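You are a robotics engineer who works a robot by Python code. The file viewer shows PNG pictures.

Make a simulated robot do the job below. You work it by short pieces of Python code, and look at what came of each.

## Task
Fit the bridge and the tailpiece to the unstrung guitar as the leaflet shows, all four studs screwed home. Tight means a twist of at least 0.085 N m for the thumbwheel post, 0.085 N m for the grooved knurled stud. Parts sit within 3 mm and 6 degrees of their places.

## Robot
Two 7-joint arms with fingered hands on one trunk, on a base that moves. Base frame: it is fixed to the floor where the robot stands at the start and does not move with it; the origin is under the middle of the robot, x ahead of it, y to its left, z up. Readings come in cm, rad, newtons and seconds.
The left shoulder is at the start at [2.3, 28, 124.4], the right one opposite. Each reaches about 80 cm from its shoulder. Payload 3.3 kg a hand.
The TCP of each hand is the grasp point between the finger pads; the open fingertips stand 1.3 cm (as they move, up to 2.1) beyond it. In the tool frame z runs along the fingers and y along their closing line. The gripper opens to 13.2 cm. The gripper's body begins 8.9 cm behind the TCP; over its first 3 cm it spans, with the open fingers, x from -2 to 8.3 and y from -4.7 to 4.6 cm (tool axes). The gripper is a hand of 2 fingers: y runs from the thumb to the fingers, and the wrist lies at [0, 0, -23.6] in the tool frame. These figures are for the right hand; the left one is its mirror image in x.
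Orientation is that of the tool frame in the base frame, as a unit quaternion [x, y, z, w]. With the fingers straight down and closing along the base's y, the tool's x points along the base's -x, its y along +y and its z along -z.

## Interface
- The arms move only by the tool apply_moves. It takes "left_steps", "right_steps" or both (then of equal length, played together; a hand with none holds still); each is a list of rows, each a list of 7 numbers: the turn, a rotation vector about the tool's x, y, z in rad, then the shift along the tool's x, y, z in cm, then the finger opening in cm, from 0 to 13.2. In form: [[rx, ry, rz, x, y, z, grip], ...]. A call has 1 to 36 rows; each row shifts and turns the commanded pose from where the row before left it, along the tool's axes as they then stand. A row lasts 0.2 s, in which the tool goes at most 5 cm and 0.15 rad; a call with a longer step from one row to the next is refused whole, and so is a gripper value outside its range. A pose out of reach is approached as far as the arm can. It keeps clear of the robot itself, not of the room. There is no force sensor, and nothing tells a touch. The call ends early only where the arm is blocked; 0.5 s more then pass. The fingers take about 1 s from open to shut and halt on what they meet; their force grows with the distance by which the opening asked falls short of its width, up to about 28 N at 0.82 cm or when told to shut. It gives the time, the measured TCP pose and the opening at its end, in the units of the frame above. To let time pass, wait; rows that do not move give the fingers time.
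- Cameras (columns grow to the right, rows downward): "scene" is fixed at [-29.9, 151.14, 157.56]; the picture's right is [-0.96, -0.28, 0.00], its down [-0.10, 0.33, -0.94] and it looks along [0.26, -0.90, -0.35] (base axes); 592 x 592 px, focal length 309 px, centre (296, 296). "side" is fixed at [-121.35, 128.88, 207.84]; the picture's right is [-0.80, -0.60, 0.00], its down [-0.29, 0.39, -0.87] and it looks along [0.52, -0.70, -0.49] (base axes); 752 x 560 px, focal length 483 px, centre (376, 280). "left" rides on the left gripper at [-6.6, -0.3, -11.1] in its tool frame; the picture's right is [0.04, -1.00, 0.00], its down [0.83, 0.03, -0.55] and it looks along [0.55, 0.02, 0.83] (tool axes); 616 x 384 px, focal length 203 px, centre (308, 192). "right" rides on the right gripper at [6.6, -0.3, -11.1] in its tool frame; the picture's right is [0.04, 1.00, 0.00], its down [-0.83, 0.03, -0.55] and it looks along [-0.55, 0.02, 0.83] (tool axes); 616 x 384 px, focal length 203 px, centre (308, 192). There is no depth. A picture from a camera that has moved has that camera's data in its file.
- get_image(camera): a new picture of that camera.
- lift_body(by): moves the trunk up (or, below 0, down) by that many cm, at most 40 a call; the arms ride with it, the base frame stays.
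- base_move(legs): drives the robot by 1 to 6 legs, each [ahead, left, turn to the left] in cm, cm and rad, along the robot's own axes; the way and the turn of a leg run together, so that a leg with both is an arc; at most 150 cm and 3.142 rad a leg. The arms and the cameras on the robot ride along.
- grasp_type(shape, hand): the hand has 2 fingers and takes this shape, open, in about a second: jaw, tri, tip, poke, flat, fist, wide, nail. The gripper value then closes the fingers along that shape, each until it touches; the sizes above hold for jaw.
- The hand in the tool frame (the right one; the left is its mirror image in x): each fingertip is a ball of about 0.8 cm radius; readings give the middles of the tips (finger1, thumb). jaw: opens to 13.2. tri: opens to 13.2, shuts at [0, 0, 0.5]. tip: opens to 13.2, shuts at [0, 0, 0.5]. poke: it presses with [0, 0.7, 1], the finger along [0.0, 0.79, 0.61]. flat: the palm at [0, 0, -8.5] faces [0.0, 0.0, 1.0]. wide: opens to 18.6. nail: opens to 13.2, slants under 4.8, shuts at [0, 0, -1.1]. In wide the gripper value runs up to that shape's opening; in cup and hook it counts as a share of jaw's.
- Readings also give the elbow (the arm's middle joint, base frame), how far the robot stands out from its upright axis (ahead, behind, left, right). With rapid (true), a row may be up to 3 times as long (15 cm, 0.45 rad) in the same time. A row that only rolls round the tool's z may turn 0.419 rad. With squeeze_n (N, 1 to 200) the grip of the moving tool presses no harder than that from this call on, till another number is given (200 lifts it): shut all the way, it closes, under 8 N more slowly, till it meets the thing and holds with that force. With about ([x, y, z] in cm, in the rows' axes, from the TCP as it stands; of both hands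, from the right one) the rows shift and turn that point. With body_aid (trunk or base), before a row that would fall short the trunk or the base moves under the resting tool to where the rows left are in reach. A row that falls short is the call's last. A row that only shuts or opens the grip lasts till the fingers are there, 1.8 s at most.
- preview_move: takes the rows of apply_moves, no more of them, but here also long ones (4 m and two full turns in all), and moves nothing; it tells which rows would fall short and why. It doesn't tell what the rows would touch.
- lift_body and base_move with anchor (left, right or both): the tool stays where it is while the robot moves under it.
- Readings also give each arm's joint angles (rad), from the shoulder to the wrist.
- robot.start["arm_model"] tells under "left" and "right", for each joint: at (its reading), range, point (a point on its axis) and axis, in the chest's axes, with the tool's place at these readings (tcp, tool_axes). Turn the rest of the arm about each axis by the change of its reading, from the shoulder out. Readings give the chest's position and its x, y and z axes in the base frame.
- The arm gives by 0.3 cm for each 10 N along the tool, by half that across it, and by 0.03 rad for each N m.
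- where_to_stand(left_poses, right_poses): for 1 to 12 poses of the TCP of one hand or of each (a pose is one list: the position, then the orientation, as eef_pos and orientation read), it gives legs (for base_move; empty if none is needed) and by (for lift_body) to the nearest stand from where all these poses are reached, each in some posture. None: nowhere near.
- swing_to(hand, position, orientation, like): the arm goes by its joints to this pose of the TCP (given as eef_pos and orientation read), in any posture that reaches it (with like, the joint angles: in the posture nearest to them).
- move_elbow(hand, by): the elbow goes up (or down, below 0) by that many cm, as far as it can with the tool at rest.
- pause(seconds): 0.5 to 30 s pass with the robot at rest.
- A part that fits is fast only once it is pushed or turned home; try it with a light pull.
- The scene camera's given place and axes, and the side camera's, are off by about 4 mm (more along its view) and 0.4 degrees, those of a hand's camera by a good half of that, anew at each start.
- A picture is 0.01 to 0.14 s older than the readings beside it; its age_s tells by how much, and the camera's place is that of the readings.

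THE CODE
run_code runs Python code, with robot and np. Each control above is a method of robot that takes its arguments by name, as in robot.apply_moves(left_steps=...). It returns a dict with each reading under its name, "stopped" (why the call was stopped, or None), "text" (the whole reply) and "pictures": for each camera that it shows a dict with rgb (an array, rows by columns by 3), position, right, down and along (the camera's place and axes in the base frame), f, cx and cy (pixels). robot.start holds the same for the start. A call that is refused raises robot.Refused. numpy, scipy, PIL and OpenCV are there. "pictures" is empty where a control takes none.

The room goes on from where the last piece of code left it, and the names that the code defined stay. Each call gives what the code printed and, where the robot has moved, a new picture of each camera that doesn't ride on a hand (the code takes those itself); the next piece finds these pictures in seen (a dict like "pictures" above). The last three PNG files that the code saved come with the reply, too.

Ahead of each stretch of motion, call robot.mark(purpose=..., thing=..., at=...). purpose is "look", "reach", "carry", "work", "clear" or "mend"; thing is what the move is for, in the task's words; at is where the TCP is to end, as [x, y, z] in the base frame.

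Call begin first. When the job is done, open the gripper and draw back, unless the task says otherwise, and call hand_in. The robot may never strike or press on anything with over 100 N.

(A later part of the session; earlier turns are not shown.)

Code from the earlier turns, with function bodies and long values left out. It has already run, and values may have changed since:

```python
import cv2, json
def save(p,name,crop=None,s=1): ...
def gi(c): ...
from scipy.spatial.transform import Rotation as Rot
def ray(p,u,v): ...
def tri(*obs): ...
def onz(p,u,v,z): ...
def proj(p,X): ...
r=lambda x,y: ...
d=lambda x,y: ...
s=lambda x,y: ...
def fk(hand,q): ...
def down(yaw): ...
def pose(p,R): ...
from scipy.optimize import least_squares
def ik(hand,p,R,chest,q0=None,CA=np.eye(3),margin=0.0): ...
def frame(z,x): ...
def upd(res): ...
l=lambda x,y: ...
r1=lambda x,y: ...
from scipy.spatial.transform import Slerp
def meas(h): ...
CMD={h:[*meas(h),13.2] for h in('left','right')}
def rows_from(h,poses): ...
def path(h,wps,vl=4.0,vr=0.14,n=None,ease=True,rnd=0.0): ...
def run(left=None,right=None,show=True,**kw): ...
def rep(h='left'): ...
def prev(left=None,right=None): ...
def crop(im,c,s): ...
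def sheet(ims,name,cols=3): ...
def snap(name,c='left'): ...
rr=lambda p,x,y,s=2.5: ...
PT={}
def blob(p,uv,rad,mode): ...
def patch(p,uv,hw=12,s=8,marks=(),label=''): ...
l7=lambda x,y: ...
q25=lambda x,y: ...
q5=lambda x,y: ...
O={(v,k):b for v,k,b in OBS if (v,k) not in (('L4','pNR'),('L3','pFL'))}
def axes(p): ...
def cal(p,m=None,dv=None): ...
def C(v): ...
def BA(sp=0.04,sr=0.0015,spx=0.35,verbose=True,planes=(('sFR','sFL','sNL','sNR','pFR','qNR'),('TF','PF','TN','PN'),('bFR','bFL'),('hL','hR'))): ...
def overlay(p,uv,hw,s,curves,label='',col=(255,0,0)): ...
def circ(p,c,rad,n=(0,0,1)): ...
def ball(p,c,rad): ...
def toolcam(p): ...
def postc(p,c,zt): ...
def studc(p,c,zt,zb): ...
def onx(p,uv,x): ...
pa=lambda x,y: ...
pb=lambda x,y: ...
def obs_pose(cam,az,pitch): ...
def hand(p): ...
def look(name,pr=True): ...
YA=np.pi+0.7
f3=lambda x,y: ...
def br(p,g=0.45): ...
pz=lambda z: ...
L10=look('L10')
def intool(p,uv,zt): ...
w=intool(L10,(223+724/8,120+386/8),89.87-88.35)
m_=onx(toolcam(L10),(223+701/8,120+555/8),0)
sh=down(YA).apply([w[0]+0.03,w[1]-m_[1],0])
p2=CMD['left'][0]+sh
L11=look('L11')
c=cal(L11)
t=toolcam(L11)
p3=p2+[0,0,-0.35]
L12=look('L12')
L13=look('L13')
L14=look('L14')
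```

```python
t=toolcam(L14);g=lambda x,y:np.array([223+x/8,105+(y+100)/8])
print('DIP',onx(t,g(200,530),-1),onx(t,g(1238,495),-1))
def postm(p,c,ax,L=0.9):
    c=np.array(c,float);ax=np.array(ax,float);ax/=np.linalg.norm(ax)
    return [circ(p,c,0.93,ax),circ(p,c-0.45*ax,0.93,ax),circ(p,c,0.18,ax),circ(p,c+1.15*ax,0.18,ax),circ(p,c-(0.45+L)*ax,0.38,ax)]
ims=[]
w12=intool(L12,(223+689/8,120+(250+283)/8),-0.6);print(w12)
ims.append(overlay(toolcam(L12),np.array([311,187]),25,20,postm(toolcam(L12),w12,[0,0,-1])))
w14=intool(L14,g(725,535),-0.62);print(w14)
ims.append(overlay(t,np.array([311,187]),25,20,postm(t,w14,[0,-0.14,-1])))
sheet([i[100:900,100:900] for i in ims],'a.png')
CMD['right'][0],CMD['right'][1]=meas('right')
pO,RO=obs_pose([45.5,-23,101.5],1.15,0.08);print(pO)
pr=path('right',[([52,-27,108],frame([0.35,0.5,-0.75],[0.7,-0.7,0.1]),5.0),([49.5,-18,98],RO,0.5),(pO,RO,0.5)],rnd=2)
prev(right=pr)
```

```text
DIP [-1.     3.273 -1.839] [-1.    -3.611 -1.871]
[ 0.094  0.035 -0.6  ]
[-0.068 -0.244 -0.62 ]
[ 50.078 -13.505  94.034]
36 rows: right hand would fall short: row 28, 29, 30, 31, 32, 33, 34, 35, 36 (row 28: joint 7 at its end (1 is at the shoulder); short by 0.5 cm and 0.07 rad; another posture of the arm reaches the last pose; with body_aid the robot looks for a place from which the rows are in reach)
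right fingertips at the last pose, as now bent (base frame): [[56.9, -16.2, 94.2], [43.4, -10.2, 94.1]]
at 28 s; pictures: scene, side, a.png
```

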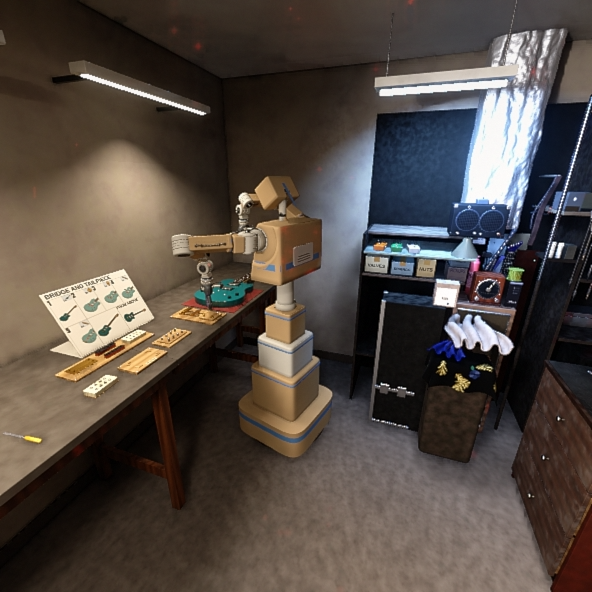

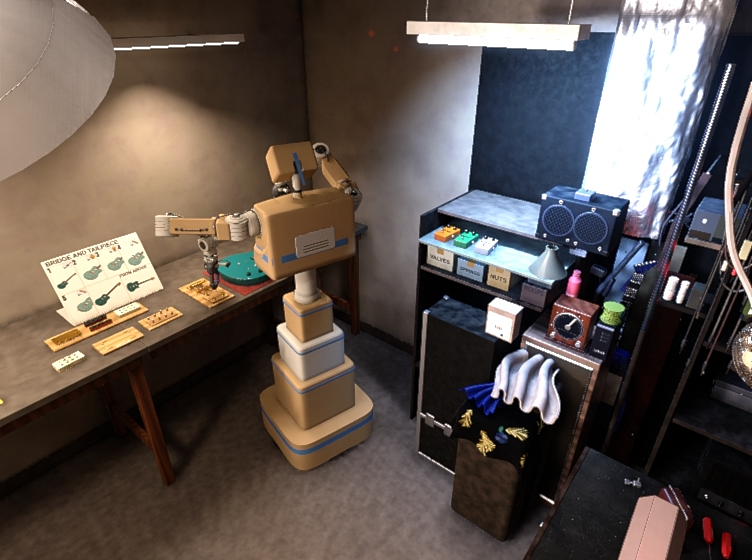

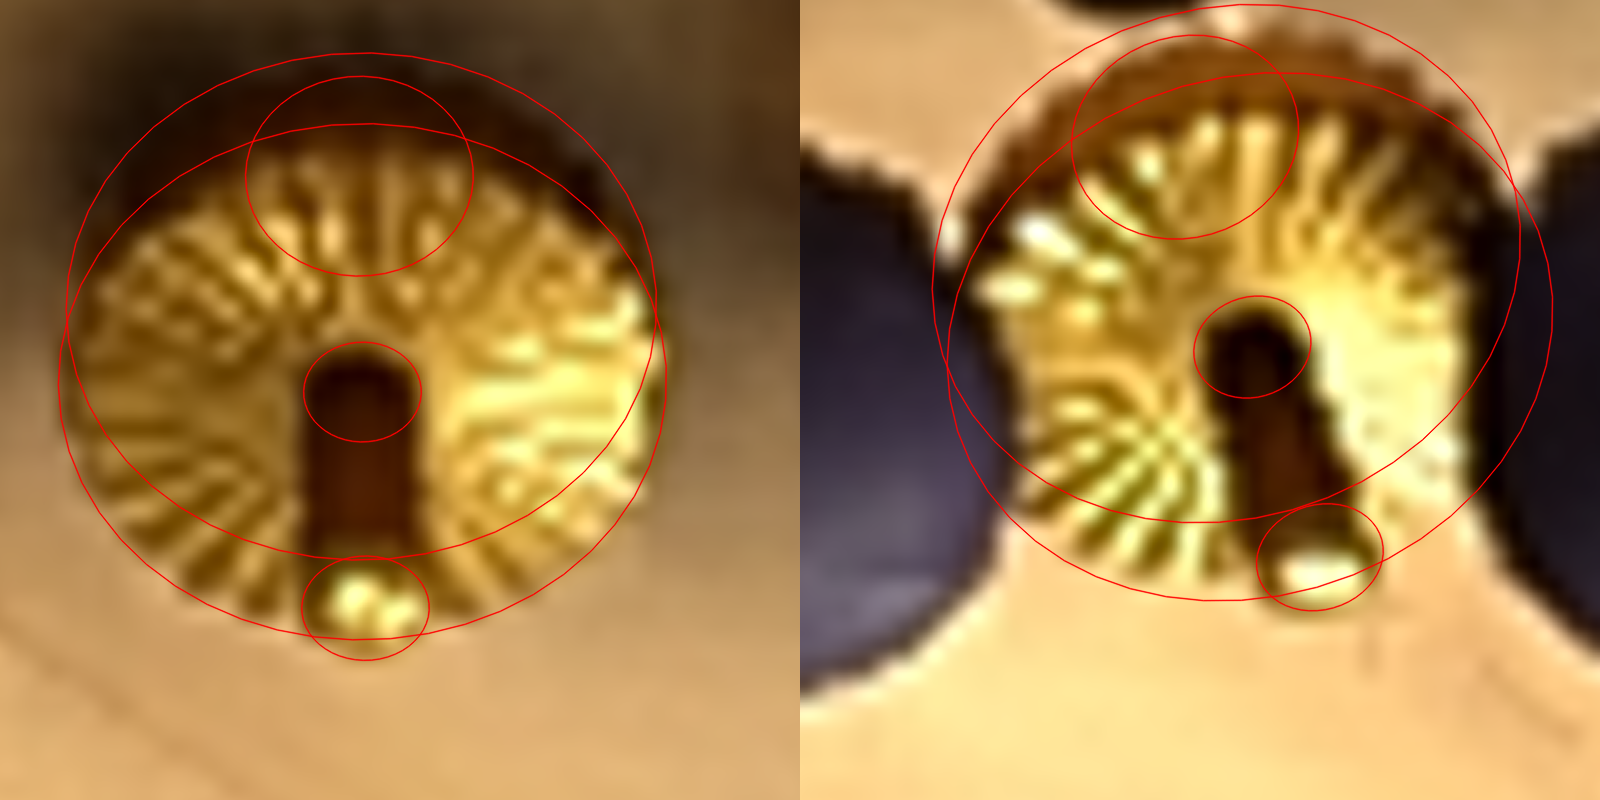

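```python
def obs2(cam,az,pitch):
    z=np.array([np.cos(az)*np.cos(pitch),np.sin(az)*np.cos(pitch),-np.sin(pitch)]);R_=frame(z,[-np.cos(az),-np.sin(az),-0.2])
    return np.array(cam)-R_.apply([6.6,-0.3,-11.1]),R_
pO,RO=obs2([47,-25.5,98.0],0.10,np.radians(50));print(pO,RO.as_matrix())
pr=path('right',[(pO+[0,-2,9],Slerp([0,1],Rot.concatenate([CMD['right'][1],RO]))(0.75),3.0),(pO,RO,0.6)],vl=2.2,rnd=1.5)
def upright(ax_tool,yaw):
    """hand orientation that makes the held part's axis (tool frame, pointing up) vertical"""
    a=np.array(ax_tool,float);a/=np.linalg.norm(a);c_=np.cross(a,[0,0,-1.0]);n=np.linalg.norm(c_)
    return down(yaw)*Rot.from_rotvec(c_/max(n,1e-9)*np.arcsin(n))
AX=np.array([0,-0.135,-1]);Y1=4.3
R1_=upright(AX,Y1);print(R1_.apply(AX))
tip_t=w14-AX/np.linalg.norm(AX)*1.35
tgt=np.array([*PT['PF'][:2],92.2])-R1_.apply(tip_t);print(tgt)
pl=path('left',[([60.5,11.5,95.5],down(YA+0.05),0,2.2),([68.5,-9.5,96.0],upright(AX*[1,0.85,1],Y1-0.05),0,3.0),(tgt,R1_,0,1.5)],rnd=1.0)
prev(left=pl,right=pr)
```

```text
[ 59.1   -23.984  93.739] [[-0.762 -0.1    0.64 ]
 [-0.076  0.995  0.064]
 [-0.643  0.    -0.766]]
[ 0.    -0.     1.009]
[ 70.259 -13.382  92.903]
15 rows: every row is in reach
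left fingertips at the last pose, as now bent (base frame): [[71.7, -13.9, 94.0], [69.1, -12.8, 94.3]]
right fingertips at the last pose, as now bent (base frame): [[58.5, -16.7, 93.5], [60.0, -31.5, 93.5]]
at 28 s; pictures: scene, side
```

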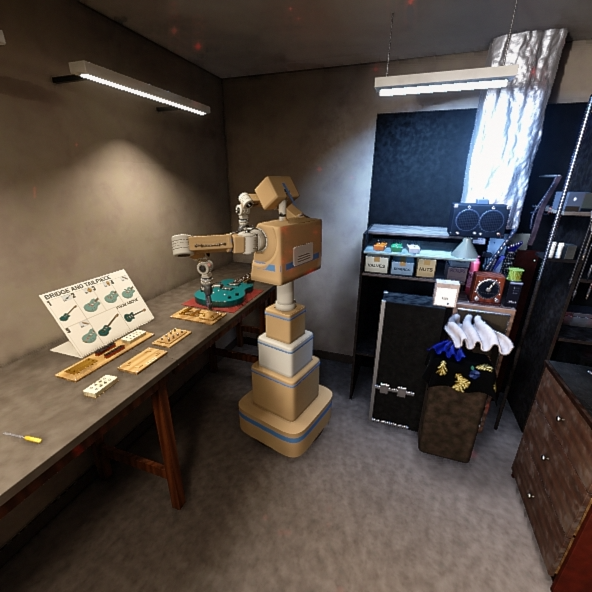

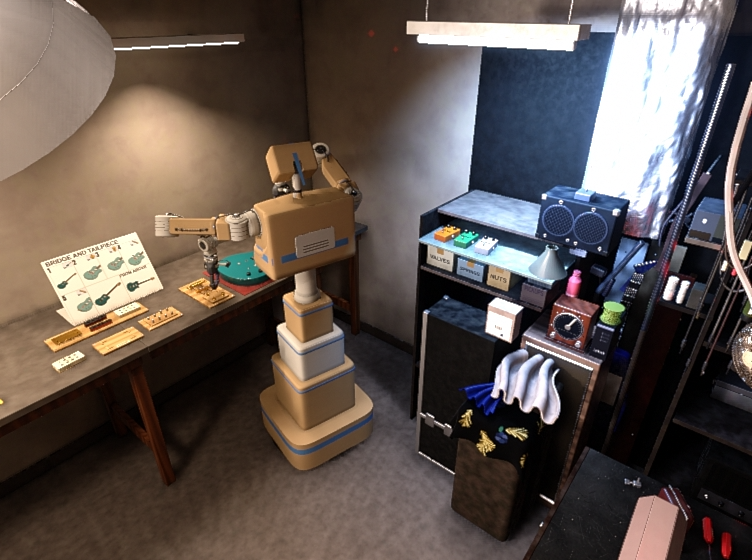

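```python
robot.mark(purpose='carry',thing='thumbwheel post',at=[70.2,-13.4,91.8])
run(left=pl,right=pr)
L15=look('L15');R2=snap('R2','right')
save(L15,'l.png',s=2.5);save(np.rot90(R2['rgb'],2),'r.png',s=2.5)
```

```text
left t 32.5 pos [ 70.44 -13.42  92.96] err [ 0.181 -0.038  0.057] roterr [-0.001 -0.007  0.001] open 1.11 q [1.641, -0.169, -2.204, 0.761, -1.232, 0.59, 2.433]
right t 32.5 pos [ 58.85 -24.16  93.75] err [-0.25  -0.176  0.011] roterr [ 0.009 -0.005  0.005] open 0.53 q [1.712, -0.148, -2.187, 2.03, -1.044, -0.843, 1.74]
L15 hand [ 70.535 -13.327  92.99 ] vs cmd [0.277 0.056 0.087] [ 0.002 -0.009  0.   ] tips [[0.02, 1.29, -1.06], [0.05, -1.48, -1.19]]
at 33 s; pictures: scene, side, l.png, r.png
```

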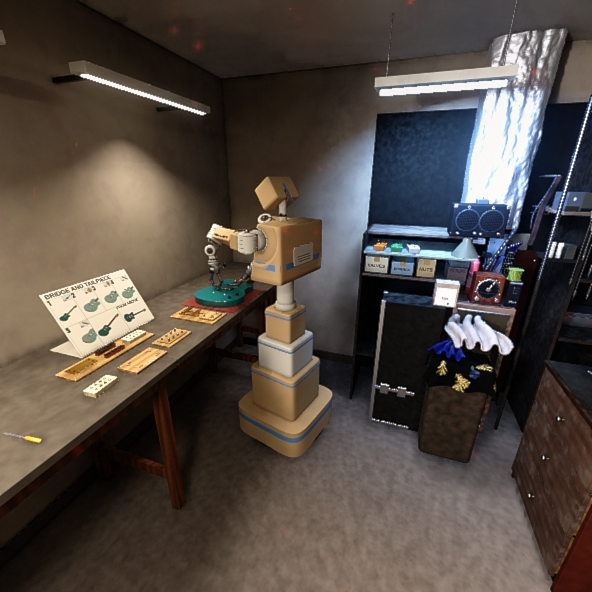

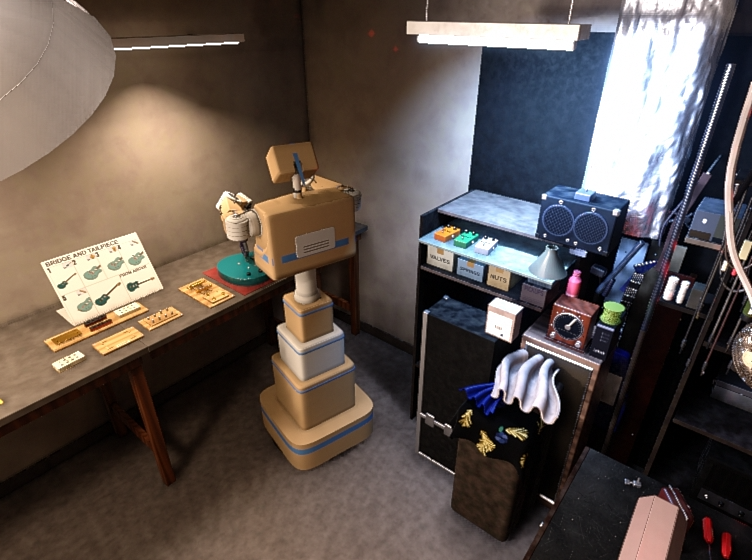

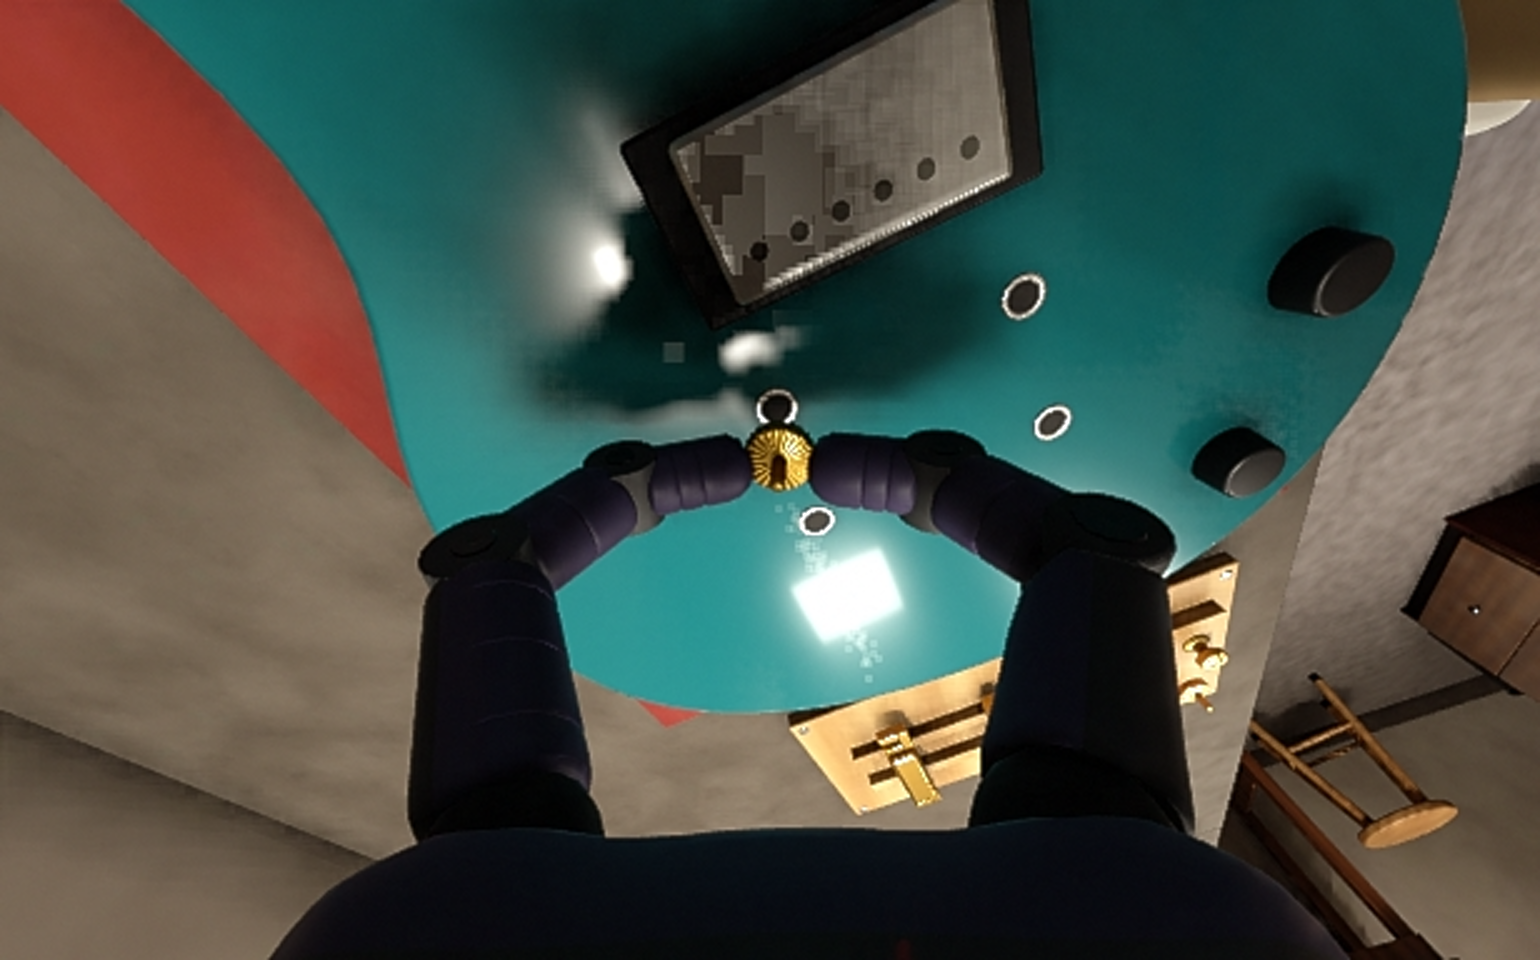

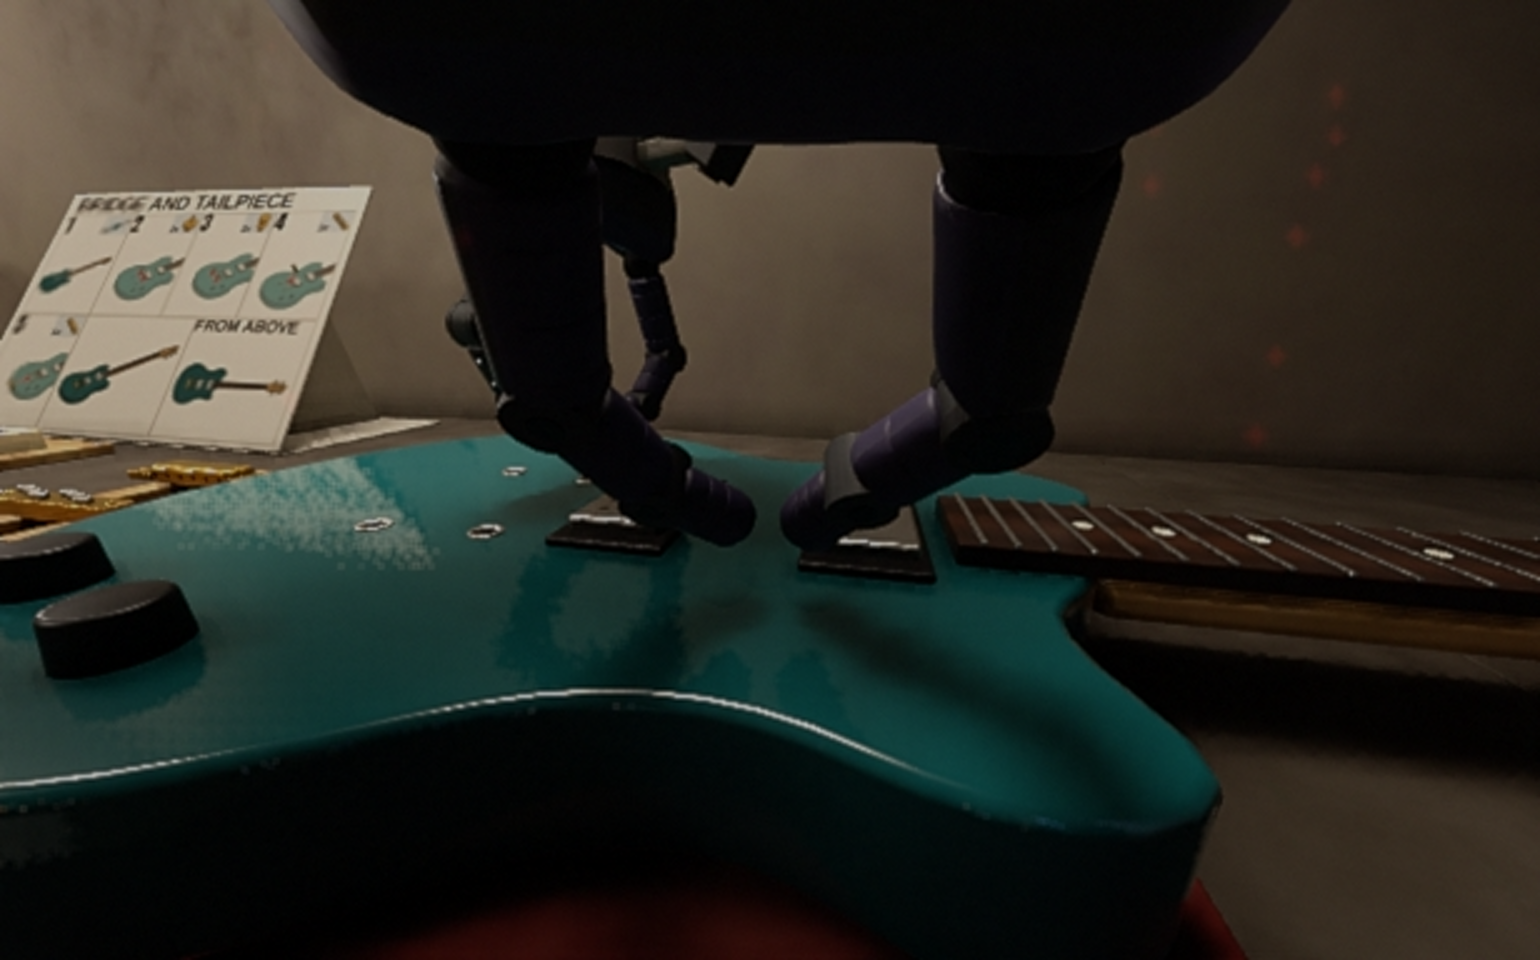

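```python
pO,RO=obs2([47.5,-25.0,97.5],-0.03,np.radians(38));print(pO)
robot.mark(purpose='look',thing='thumbwheel post',at=[float(x) for x in pO])
run(right=path('right',[(pO,RO,0.6)],vl=1.5,vr=0.1))
L15=look('L15');R2=snap('R2','right')
c=cal(R2)
sheet([patch(br(L15,0.6),np.array([311,182]),30,14),patch(br(c,0.5),proj(c,PT['PF']+[0,0,1.2]),30,14)],'a.png')
save(np.rot90(br(R2,0.6)['rgb'],2),'r.png',s=2)
```

```text
[ 60.314 -25.084  95.867]
right t 34.1 pos [ 60.09 -25.04  95.65] err [-0.224  0.044 -0.217] roterr [0.001 0.029 0.019] open 0.53 q [1.616, -0.298, -2.217, 1.991, -1.461, -1.009, 2.246]
L15 hand [ 70.302 -13.288  93.063] vs cmd [0.043 0.094 0.16 ] [ 0.001 -0.006  0.001] tips [[0.0, 1.18, -1.03], [-0.02, -1.55, -1.05]]
at 34 s; pictures: scene, side, a.png, r.png
```

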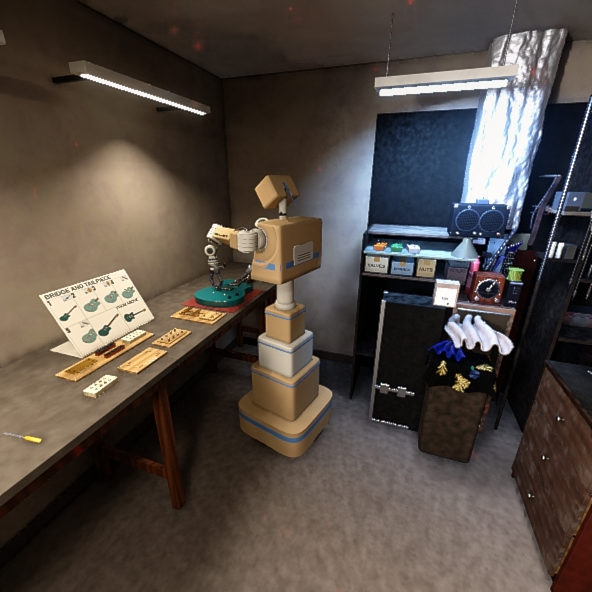

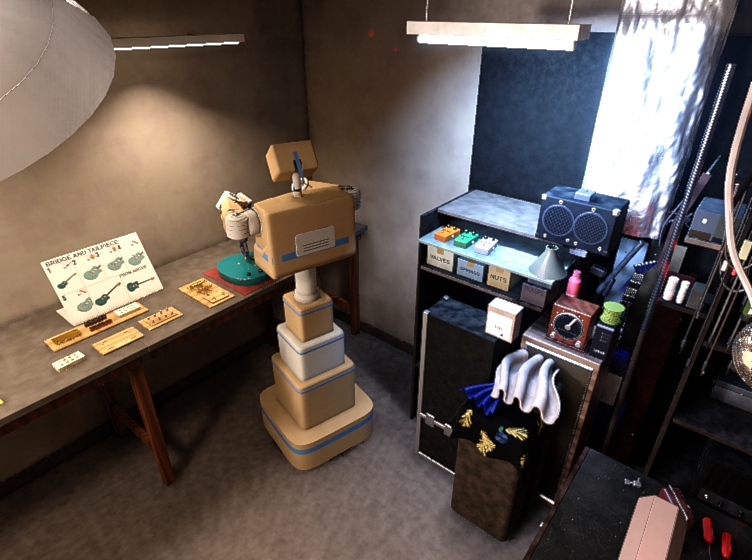

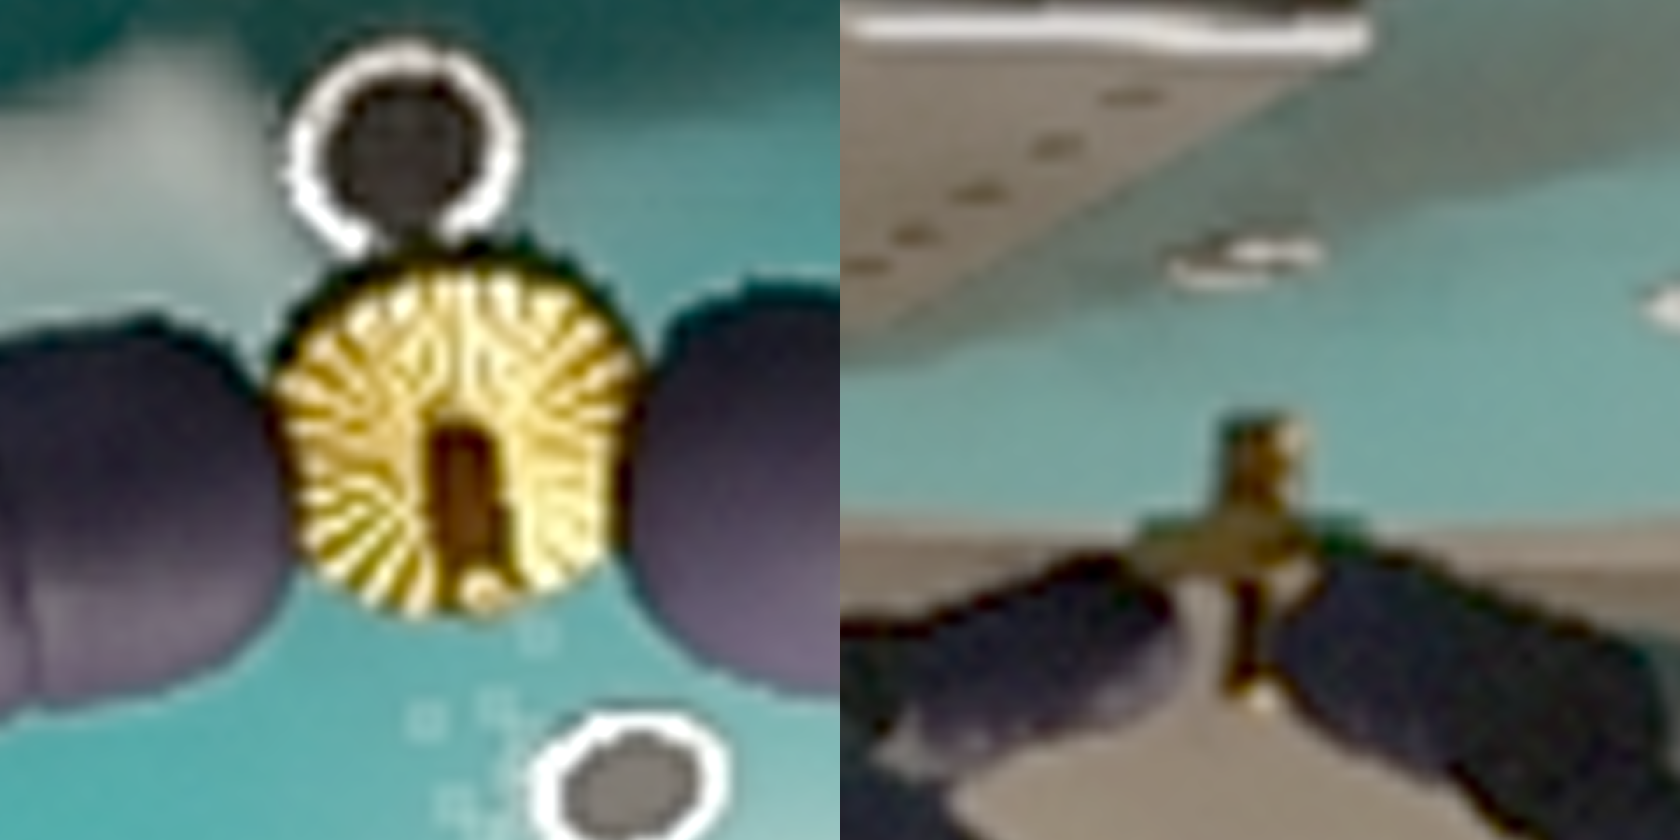

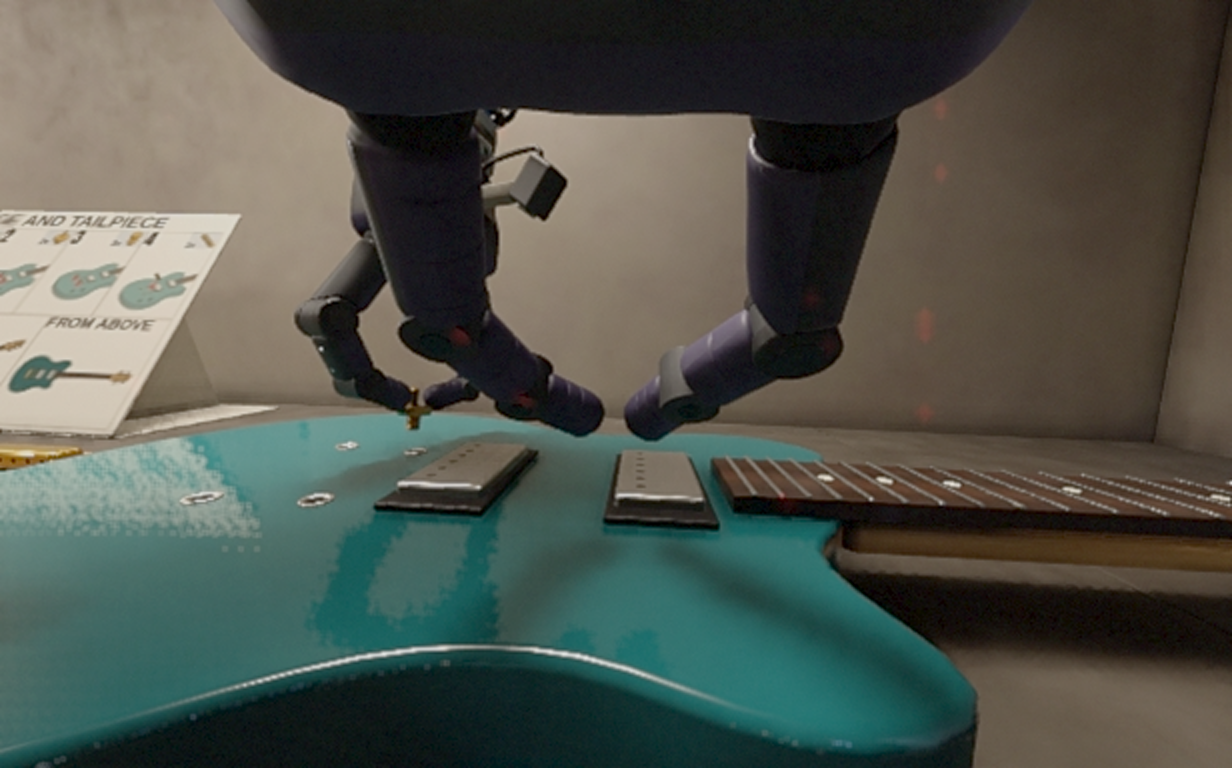

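```python
def ringfit(p,X,r0=0.47):
    """centre of a bushing in the picture: best match of a bright ring round a dark hole"""
    g_=cv2.GaussianBlur(p['rgb'][...,0].astype(np.float32),(0,0),0.5)
    from scipy.ndimage import map_coordinates as mc
    u0=proj(p,X);ring=np.array(circ(p,X,r0))[:-1]-u0;inn=np.array(circ(p,X,r0-0.17))[:-1]-u0;out=np.array(circ(p,X,r0+0.17))[:-1]-u0
    s=lambda pts,u:mc(g_,[(pts+u)[:,1]-0.5,(pts+u)[:,0]-0.5],order=1,mode='nearest')
    sc=lambda u:np.mean(np.sqrt(np.clip(np.minimum(s(ring,u),200)-0.5*(s(inn,u)+s(out,u)),0,None)+1))
    best=u0
    for st,n in((0.5,8),(0.1,5)):
        cand=[best+st*np.array([i,j]) for i in range(-n,n+1) for j in range(-n,n+1)];best=cand[int(np.argmax([sc(u) for u in cand]))]
    return best,sc(best)
def dot(p,X,rad=0.2):
    g_=p['rgb'].astype(np.float32).mean(2)
    from scipy.ndimage import map_coordinates as mc
    u0=proj(p,X);inn=np.array(circ(p,X,rad*0.55))[:-1]-u0;out=np.array(circ(p,X,rad*1.4))[:-1]-u0
    s=lambda pts,u:mc(g_,[(pts+u)[:,1]-0.5,(pts+u)[:,0]-0.5],order=1,mode='nearest')
    sc=lambda u:np.mean(np.log(s(out,u)+5))-np.mean(np.log(s(inn,u)+5))
    best=u0
    for st,n in((0.5,6),(0.1,5)):
        cand=[best+st*np.array([i,j]) for i in range(-n,n+1) for j in range(-n,n+1)];best=cand[int(np.argmax([sc(u) for u in cand]))]
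    return best,sc(best)
pf,pn=np.array([68.674,-17.558,91.58]),np.array([63.681,-17.32,91.58])
for i in range(6): PT['o%d'%i]=pf+(pn-pf)*i/5
ims=[]
for v in('L15','R2','L1','R1'):
    p=C(v)
    for k in ('PF','TF','PN','TN','o0','o2','o5'):
        if k[0]!='o' and v in('L1','R1'): continue
        uv,sc=(dot(p,PT[k],0.17) if k[0]=='o' else ringfit(p,PT[k]))
        O[(v,k)]=uv;ims.append(overlay(br(p,0.6),uv,12,8,[np.array(circ(p,PT[k],0.17 if k[0]=='o' else 0.47))-proj(p,PT[k])+uv],v+k+' %.1f'%sc))
sheet(ims,'a.png',7)
```

```text
at 34 s; pictures: a.png
```

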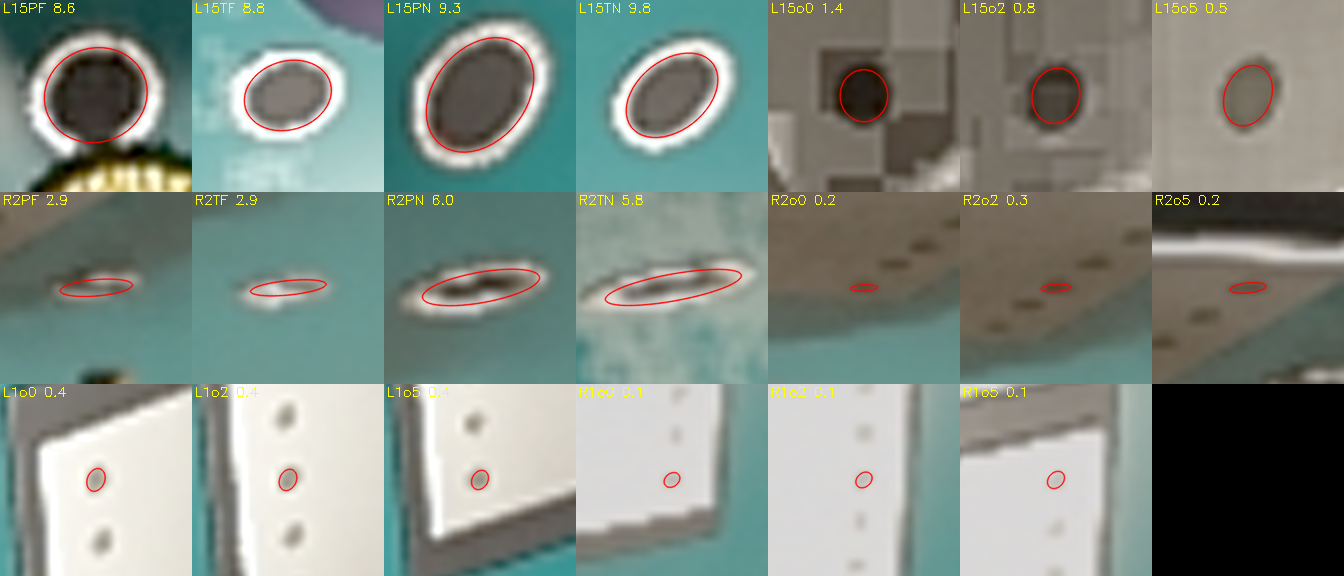

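```python
for v in('L15','R2'):
    for k in ('PF','TF','PN','TN'): O[(v,k)]=ringfit(C(v),PT[k],0.53)[0]
for k,q in (('sFR',(803,730)),('sFL',(864,808)),('sNR',(1225,574))):
    print(k,proj(C('L15'),PT[k]),np.array(q)/2.5)
O[('L15','sFR')]=np.array([803,730])/2.5;O[('L15','sNR')]=np.array([1225,574])/2.5
PLANES=(('sFR','sFL','sNL','sNR','pFR','qNR'),('TF','PF','TN','PN'),('bFR','bFL'),('hL','hR'),('o0','o2','o5'))
BA(sp=0.08,sr=0.0015,planes=PLANES)
cl,cr=C('L15'),C('R2')
uR=proj(cal(R2),np.array([70.086,-13.381,91.924]))
sheet([patch(br(cl,0.6),np.array([311,182]),20,20),patch(br(cr,0.5),np.array([409,180]),20,20)],'a.png')
```

```text
sFR [319.722 291.456] [321.2 292. ]
sFL [343.717 322.955] [345.6 323.2]
sNR [489.049 228.88 ] [490.  229.6]
left [-0.233  0.055  0.124] [-0.95   3.391  1.921] sd [0.077 0.094 0.12 ] [1.997 1.915 2.058]
right [ 0.062 -0.003 -0.175] [ 0.509 -0.681 -1.497] sd [0.112 0.134 0.135] [2.838 2.473 2.463]
L1 [-0.024 -0.026 -0.008] [-0.826  0.373  0.771]
L15 [ 0.067 -0.025 -0.014] [-0.301 -0.513 -0.121]
L3 [-0.041  0.056 -0.043] [ 0.57   0.474 -0.753]
L4 [ 0.064 -0.022  0.045] [-0.011 -0.634  0.141]
R1 [-0.038 -0.004 -0.023] [0.077 0.423 0.94 ]
R2 [-0.021  0.025  0.044] [ 0.509 -0.369 -0.619]
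PF [ 70.104 -13.338  90.771] [0.069 0.069 0.131]
PN [ 62.74  -13.     90.775] [0.069 0.07  0.13 ]
TF [70.701 -8.805 90.72 ] [0.066 0.069 0.13 ]
TN [62.551 -8.516 90.788] [0.067 0.071 0.13 ]
bFL [62.116 20.435 87.851] [0.079 0.096 0.154]
bFR [61.73  11.569 87.849] [0.071 0.074 0.152]
hL [67.431 19.445 88.692] [0.078 0.091 0.148]
hR [67.075 12.111 88.703] [0.069 0.075 0.145]
o0 [ 68.714 -17.483  91.639] [0.072 0.071 0.131]
o2 [ 66.715 -17.414  91.651] [0.072 0.071 0.131]
o5 [ 63.741 -17.272  91.638] [0.074 0.071 0.13 ]
pFR [66.911 34.522 86.908] [0.1   0.141 0.151]
qNR [74.151 42.176 86.908] [0.121 0.17  0.151]
sFL [78.805 21.55  86.899] [0.092 0.098 0.149]
sFR [78.208  8.964 86.912] [0.073 0.075 0.144]
sNL [53.246 22.721 86.908] [0.095 0.117 0.151]
sNR [52.692 10.096 86.906] [0.085 0.082 0.148]
rms 0.26947208618404955 [(('R2', 'TF'), array([-2.4,  0.3]))]
at 34 s; pictures: a.png
```

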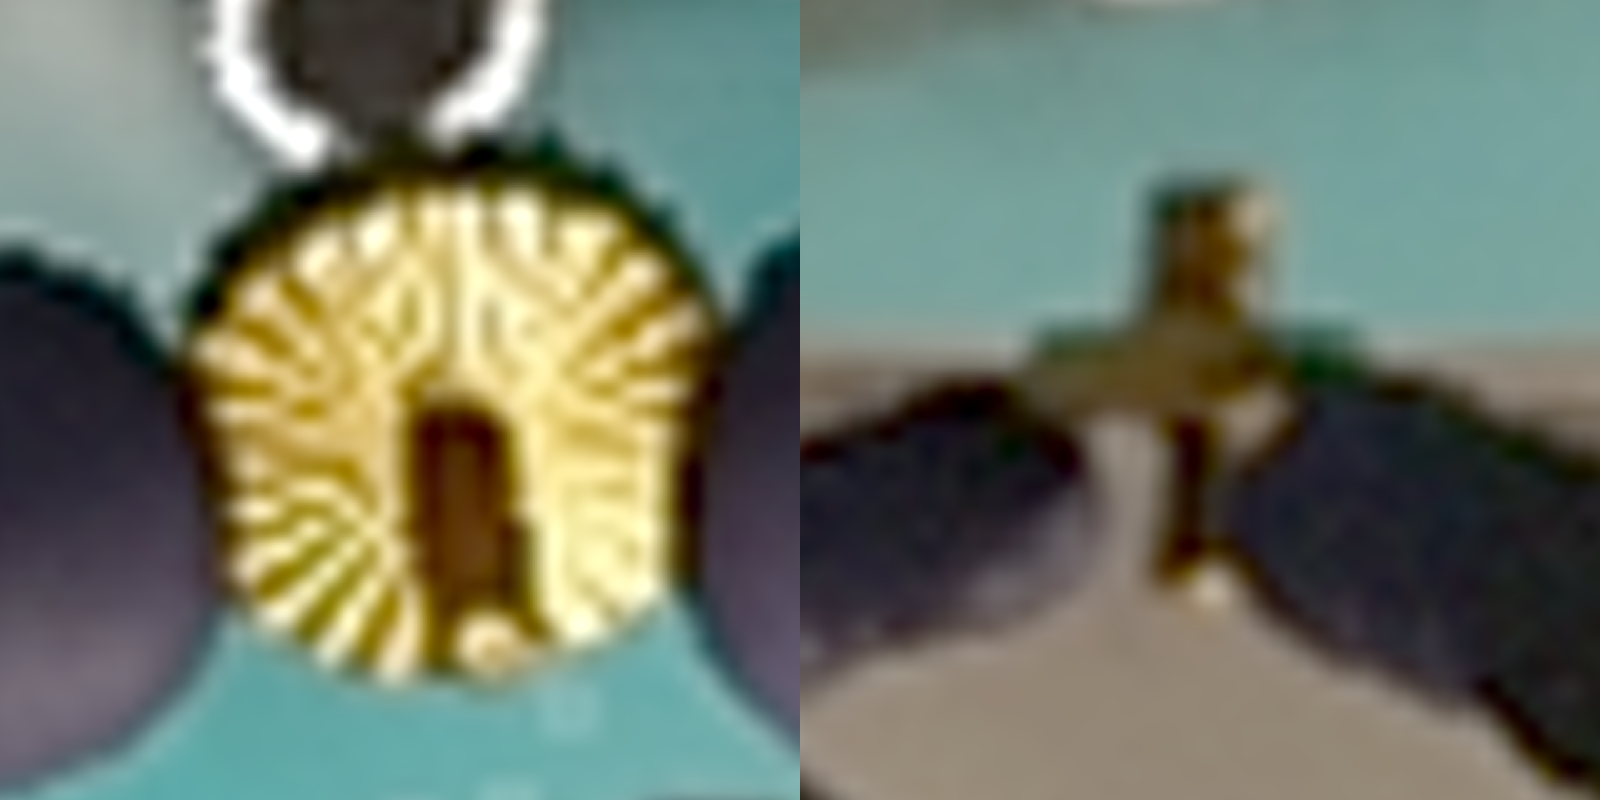

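```python
O.pop(('R2','TF'));BA(sp=0.08,sr=0.0015,planes=PLANES,verbose=False)
for k in('PF','TF','PN','TN'): print(k,PT[k])
cl,cr=C('L15'),C('R2');CR=cr
b_=tri((cl,313.9,184.0),(cr,408.85,180.25));t_=tri((cl,315.1,193.75),(cr,408.6,189.5));print(b_,t_,t_[0]-b_[0])
def postm(p,c,ax,L=0.8):
    c=np.array(c,float);ax=np.array(ax,float);ax/=np.linalg.norm(ax)
    return [circ(p,c,0.9,ax),circ(p,c-0.42*ax,0.9,ax),circ(p,c,0.175,ax),circ(p,c+1.1*ax,0.175,ax),circ(p,c-(0.42+L)*ax,0.38,ax)]
def fitpost(obs,x0):
    """obs: (cam, distance along the axis from the wheel's top, u, v)"""
    def f(x):
        ax=np.array([x[3],x[4],1]);ax/=np.linalg.norm(ax)
        return np.concatenate([proj(c,x[:3]+s*ax)-[u,v] for c,s,u,v in obs]+[x[3:5]*0.5])
    s_=least_squares(f,np.r_[x0,0,0]);ax=np.array([s_.x[3],s_.x[4],1]);print('res',s_.fun.round(1));return s_.x[:3],ax/np.linalg.norm(ax)
c_,ax=fitpost([(cl,0,313.9,184.0),(cr,0,408.85,180.25),(cl,1.1,315.1,193.75),(cr,1.1,408.6,189.5),(cr,-1.25,409.75,169.3)],b_[0])
print(c_,ax,'tip',c_-1.25*ax)
hp,hR=hand(cl)
def handc(cam):
    """TCP pose from a calibrated left camera"""
    t=toolcam(cam);Rh=Rot.from_matrix(axes(cam)@axes(t).T);return np.array(cam['position'])-Rh.apply(t['position']),Rh
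hp,hR=handc(cl);print('hand',hp,hp-CMD['left'][0],(hR*CMD['left'][1].inv()).as_rotvec(),'in tool',hR.inv().apply(c_-hp),hR.inv().apply(ax))
sheet([overlay(br(cl,0.6),np.array([311,182]),20,20,postm(cl,c_,ax)),overlay(br(cr,0.5),np.array([409,176]),20,20,postm(cr,c_,ax)+[circ(cr,PT['PF'],0.53)])],'a.png')
```

```text
PF [ 70.101 -13.319  90.761]
TF [70.712 -8.843 90.764]
PN [ 62.723 -12.979  90.767]
TN [62.534 -8.483 90.78 ]
(array([ 70.302, -13.168,  93.3  ]), [0.02, 0.02]) (array([ 70.392, -13.187,  94.372]), [0.01, 0.01]) [ 0.09  -0.019  1.072]
res [-0.1 -0.2  0.3 -0.1 -0.  -0.   0.1  0.1 -0.   0.2  0.  -0. ]
[ 70.301 -13.15   93.282] [ 0.082 -0.033  0.996] tip [ 70.197 -13.109  92.037]
hand [ 70.367 -13.32   93.042] [0.109 0.062 0.139] [ 0.001 -0.006  0.001] in tool [ 0.13  -0.159 -0.221] [ 0.007 -0.041 -0.999]
at 34 s; pictures: a.png
```

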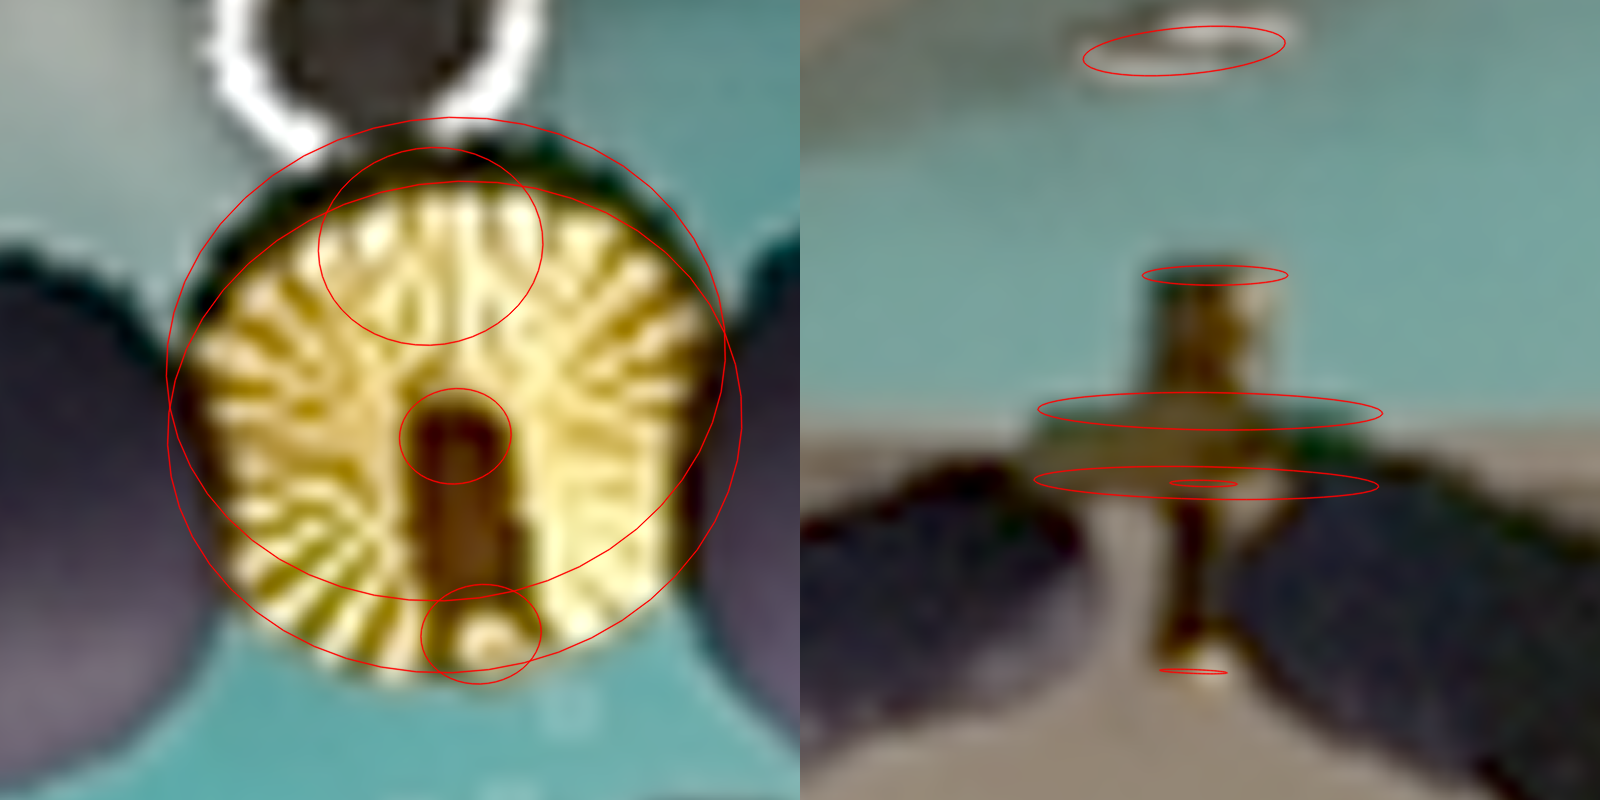

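```python
def locate(p,skip=(),pr=True):
    c=cal(p);obs=[]
    for k in ('PF','TF','PN','TN','o0','o2','o5'):
        if k in skip or (p['cam']=='right' and k=='TF'): continue
        d_=PT[k]-c['position']
        if d_@c['along']<3: continue
        u=proj(c,PT[k])
        if not(8<u[0]<608 and 8<u[1]<376): continue
        uv,sc=(dot(c,PT[k],0.17) if k[0]=='o' else ringfit(c,PT[k],0.53))
        if sc>(0.17 if k[0]=='o' else (5.5 if p['cam']=='left' else 3.5)): obs.append((k,uv))
    def f(dv):
        q=cal(p,dv=dv);return np.concatenate([(proj(q,PT[k])-uv)/0.25 for k,uv in obs]+[dv/np.array([.1]*3+[.0015]*3)])
    s_=least_squares(f,np.zeros(6),loss='cauchy',f_scale=1.5)
    if pr: print(' located',p['cam'],s_.x[:3],[(k,round(float(np.linalg.norm(s_.fun[2*i:2*i+2])*0.25),1)) for i,(k,_) in enumerate(obs)])
    return cal(p,dv=s_.x)
def move_part(P,ax,Pt,h='left'):
    """commanded pose that takes the point P (axis ax) of the held part to Pt, upright"""
    c=np.cross(ax,[0,0,1.0]);D=Rot.from_rotvec(c)
    return np.array(Pt)+D.apply(CMD[h][0]-np.array(P)),D*CMD[h][1]
tip=c_-1.25*ax
pn_,Rn=move_part(tip,ax,[*PT['PF'][:2],91.1]);print(pn_,(Rn*down(Y1).inv()).as_rotvec())
run(left=path('left',[(pn_,Rn,0)],vl=0.5,vr=0.035))
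L16=look('L16');R3=snap('R3','right')
cl=locate(L16,skip=['PF']);cr=locate(R3,skip=['PF'])
hp,hR=handc(cl);print('hand',hp,hp-CMD['left'][0])
ct=np.array([0.13,-0.159,-0.221]);at=np.array([0.007,-0.041,-0.999])
c2,ax2=hp+hR.apply(ct),hR.apply(at);print(c2,ax2,c2-1.25*ax2-PT['PF'])
sheet([overlay(br(cl,0.6),np.array([311,178]),20,20,postm(cl,c2,ax2)+[circ(cl,PT['PF'],0.53)]),overlay(br(cr,0.5),np.array([409,168]),20,20,postm(cr,c2,ax2)+[circ(cr,PT['PF'],0.53)])],'a.png')
```

```text
[ 70.09  -13.563  91.976] [0.021 0.041 0.   ]
left t 35.9 pos [ 70.3  -13.44  92.08] err [0.21  0.123 0.104] roterr [-0.003  0.     0.002] open 1.11 q [1.62, -0.056, -2.073, 0.979, -1.189, 0.344, 2.541]
L16 hand [ 70.287 -13.583  92.122] vs cmd [ 0.197 -0.019  0.146] [-0.001  0.001 -0.002] tips [[0.0, 1.18, -1.03], [-0.02, -1.55, -1.05]]
 located left [-0.057  0.12  -0.022] [('TF', 0.0), ('PN', 0.1), ('TN', 0.1), ('o0', 0.3), ('o2', 0.0), ('o5', 0.3)]
 located right [-0.086 -0.005  0.092] [('PN', 0.4), ('TN', 0.2), ('o0', 4.2), ('o2', 0.1), ('o5', 0.1)]
hand [ 70.221 -13.456  92.102] [0.131 0.107 0.126]
[ 70.136 -13.278  92.331] [0.007 0.002 1.   ] [0.028 0.038 0.319]
at 36 s; pictures: scene, side, a.png
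```

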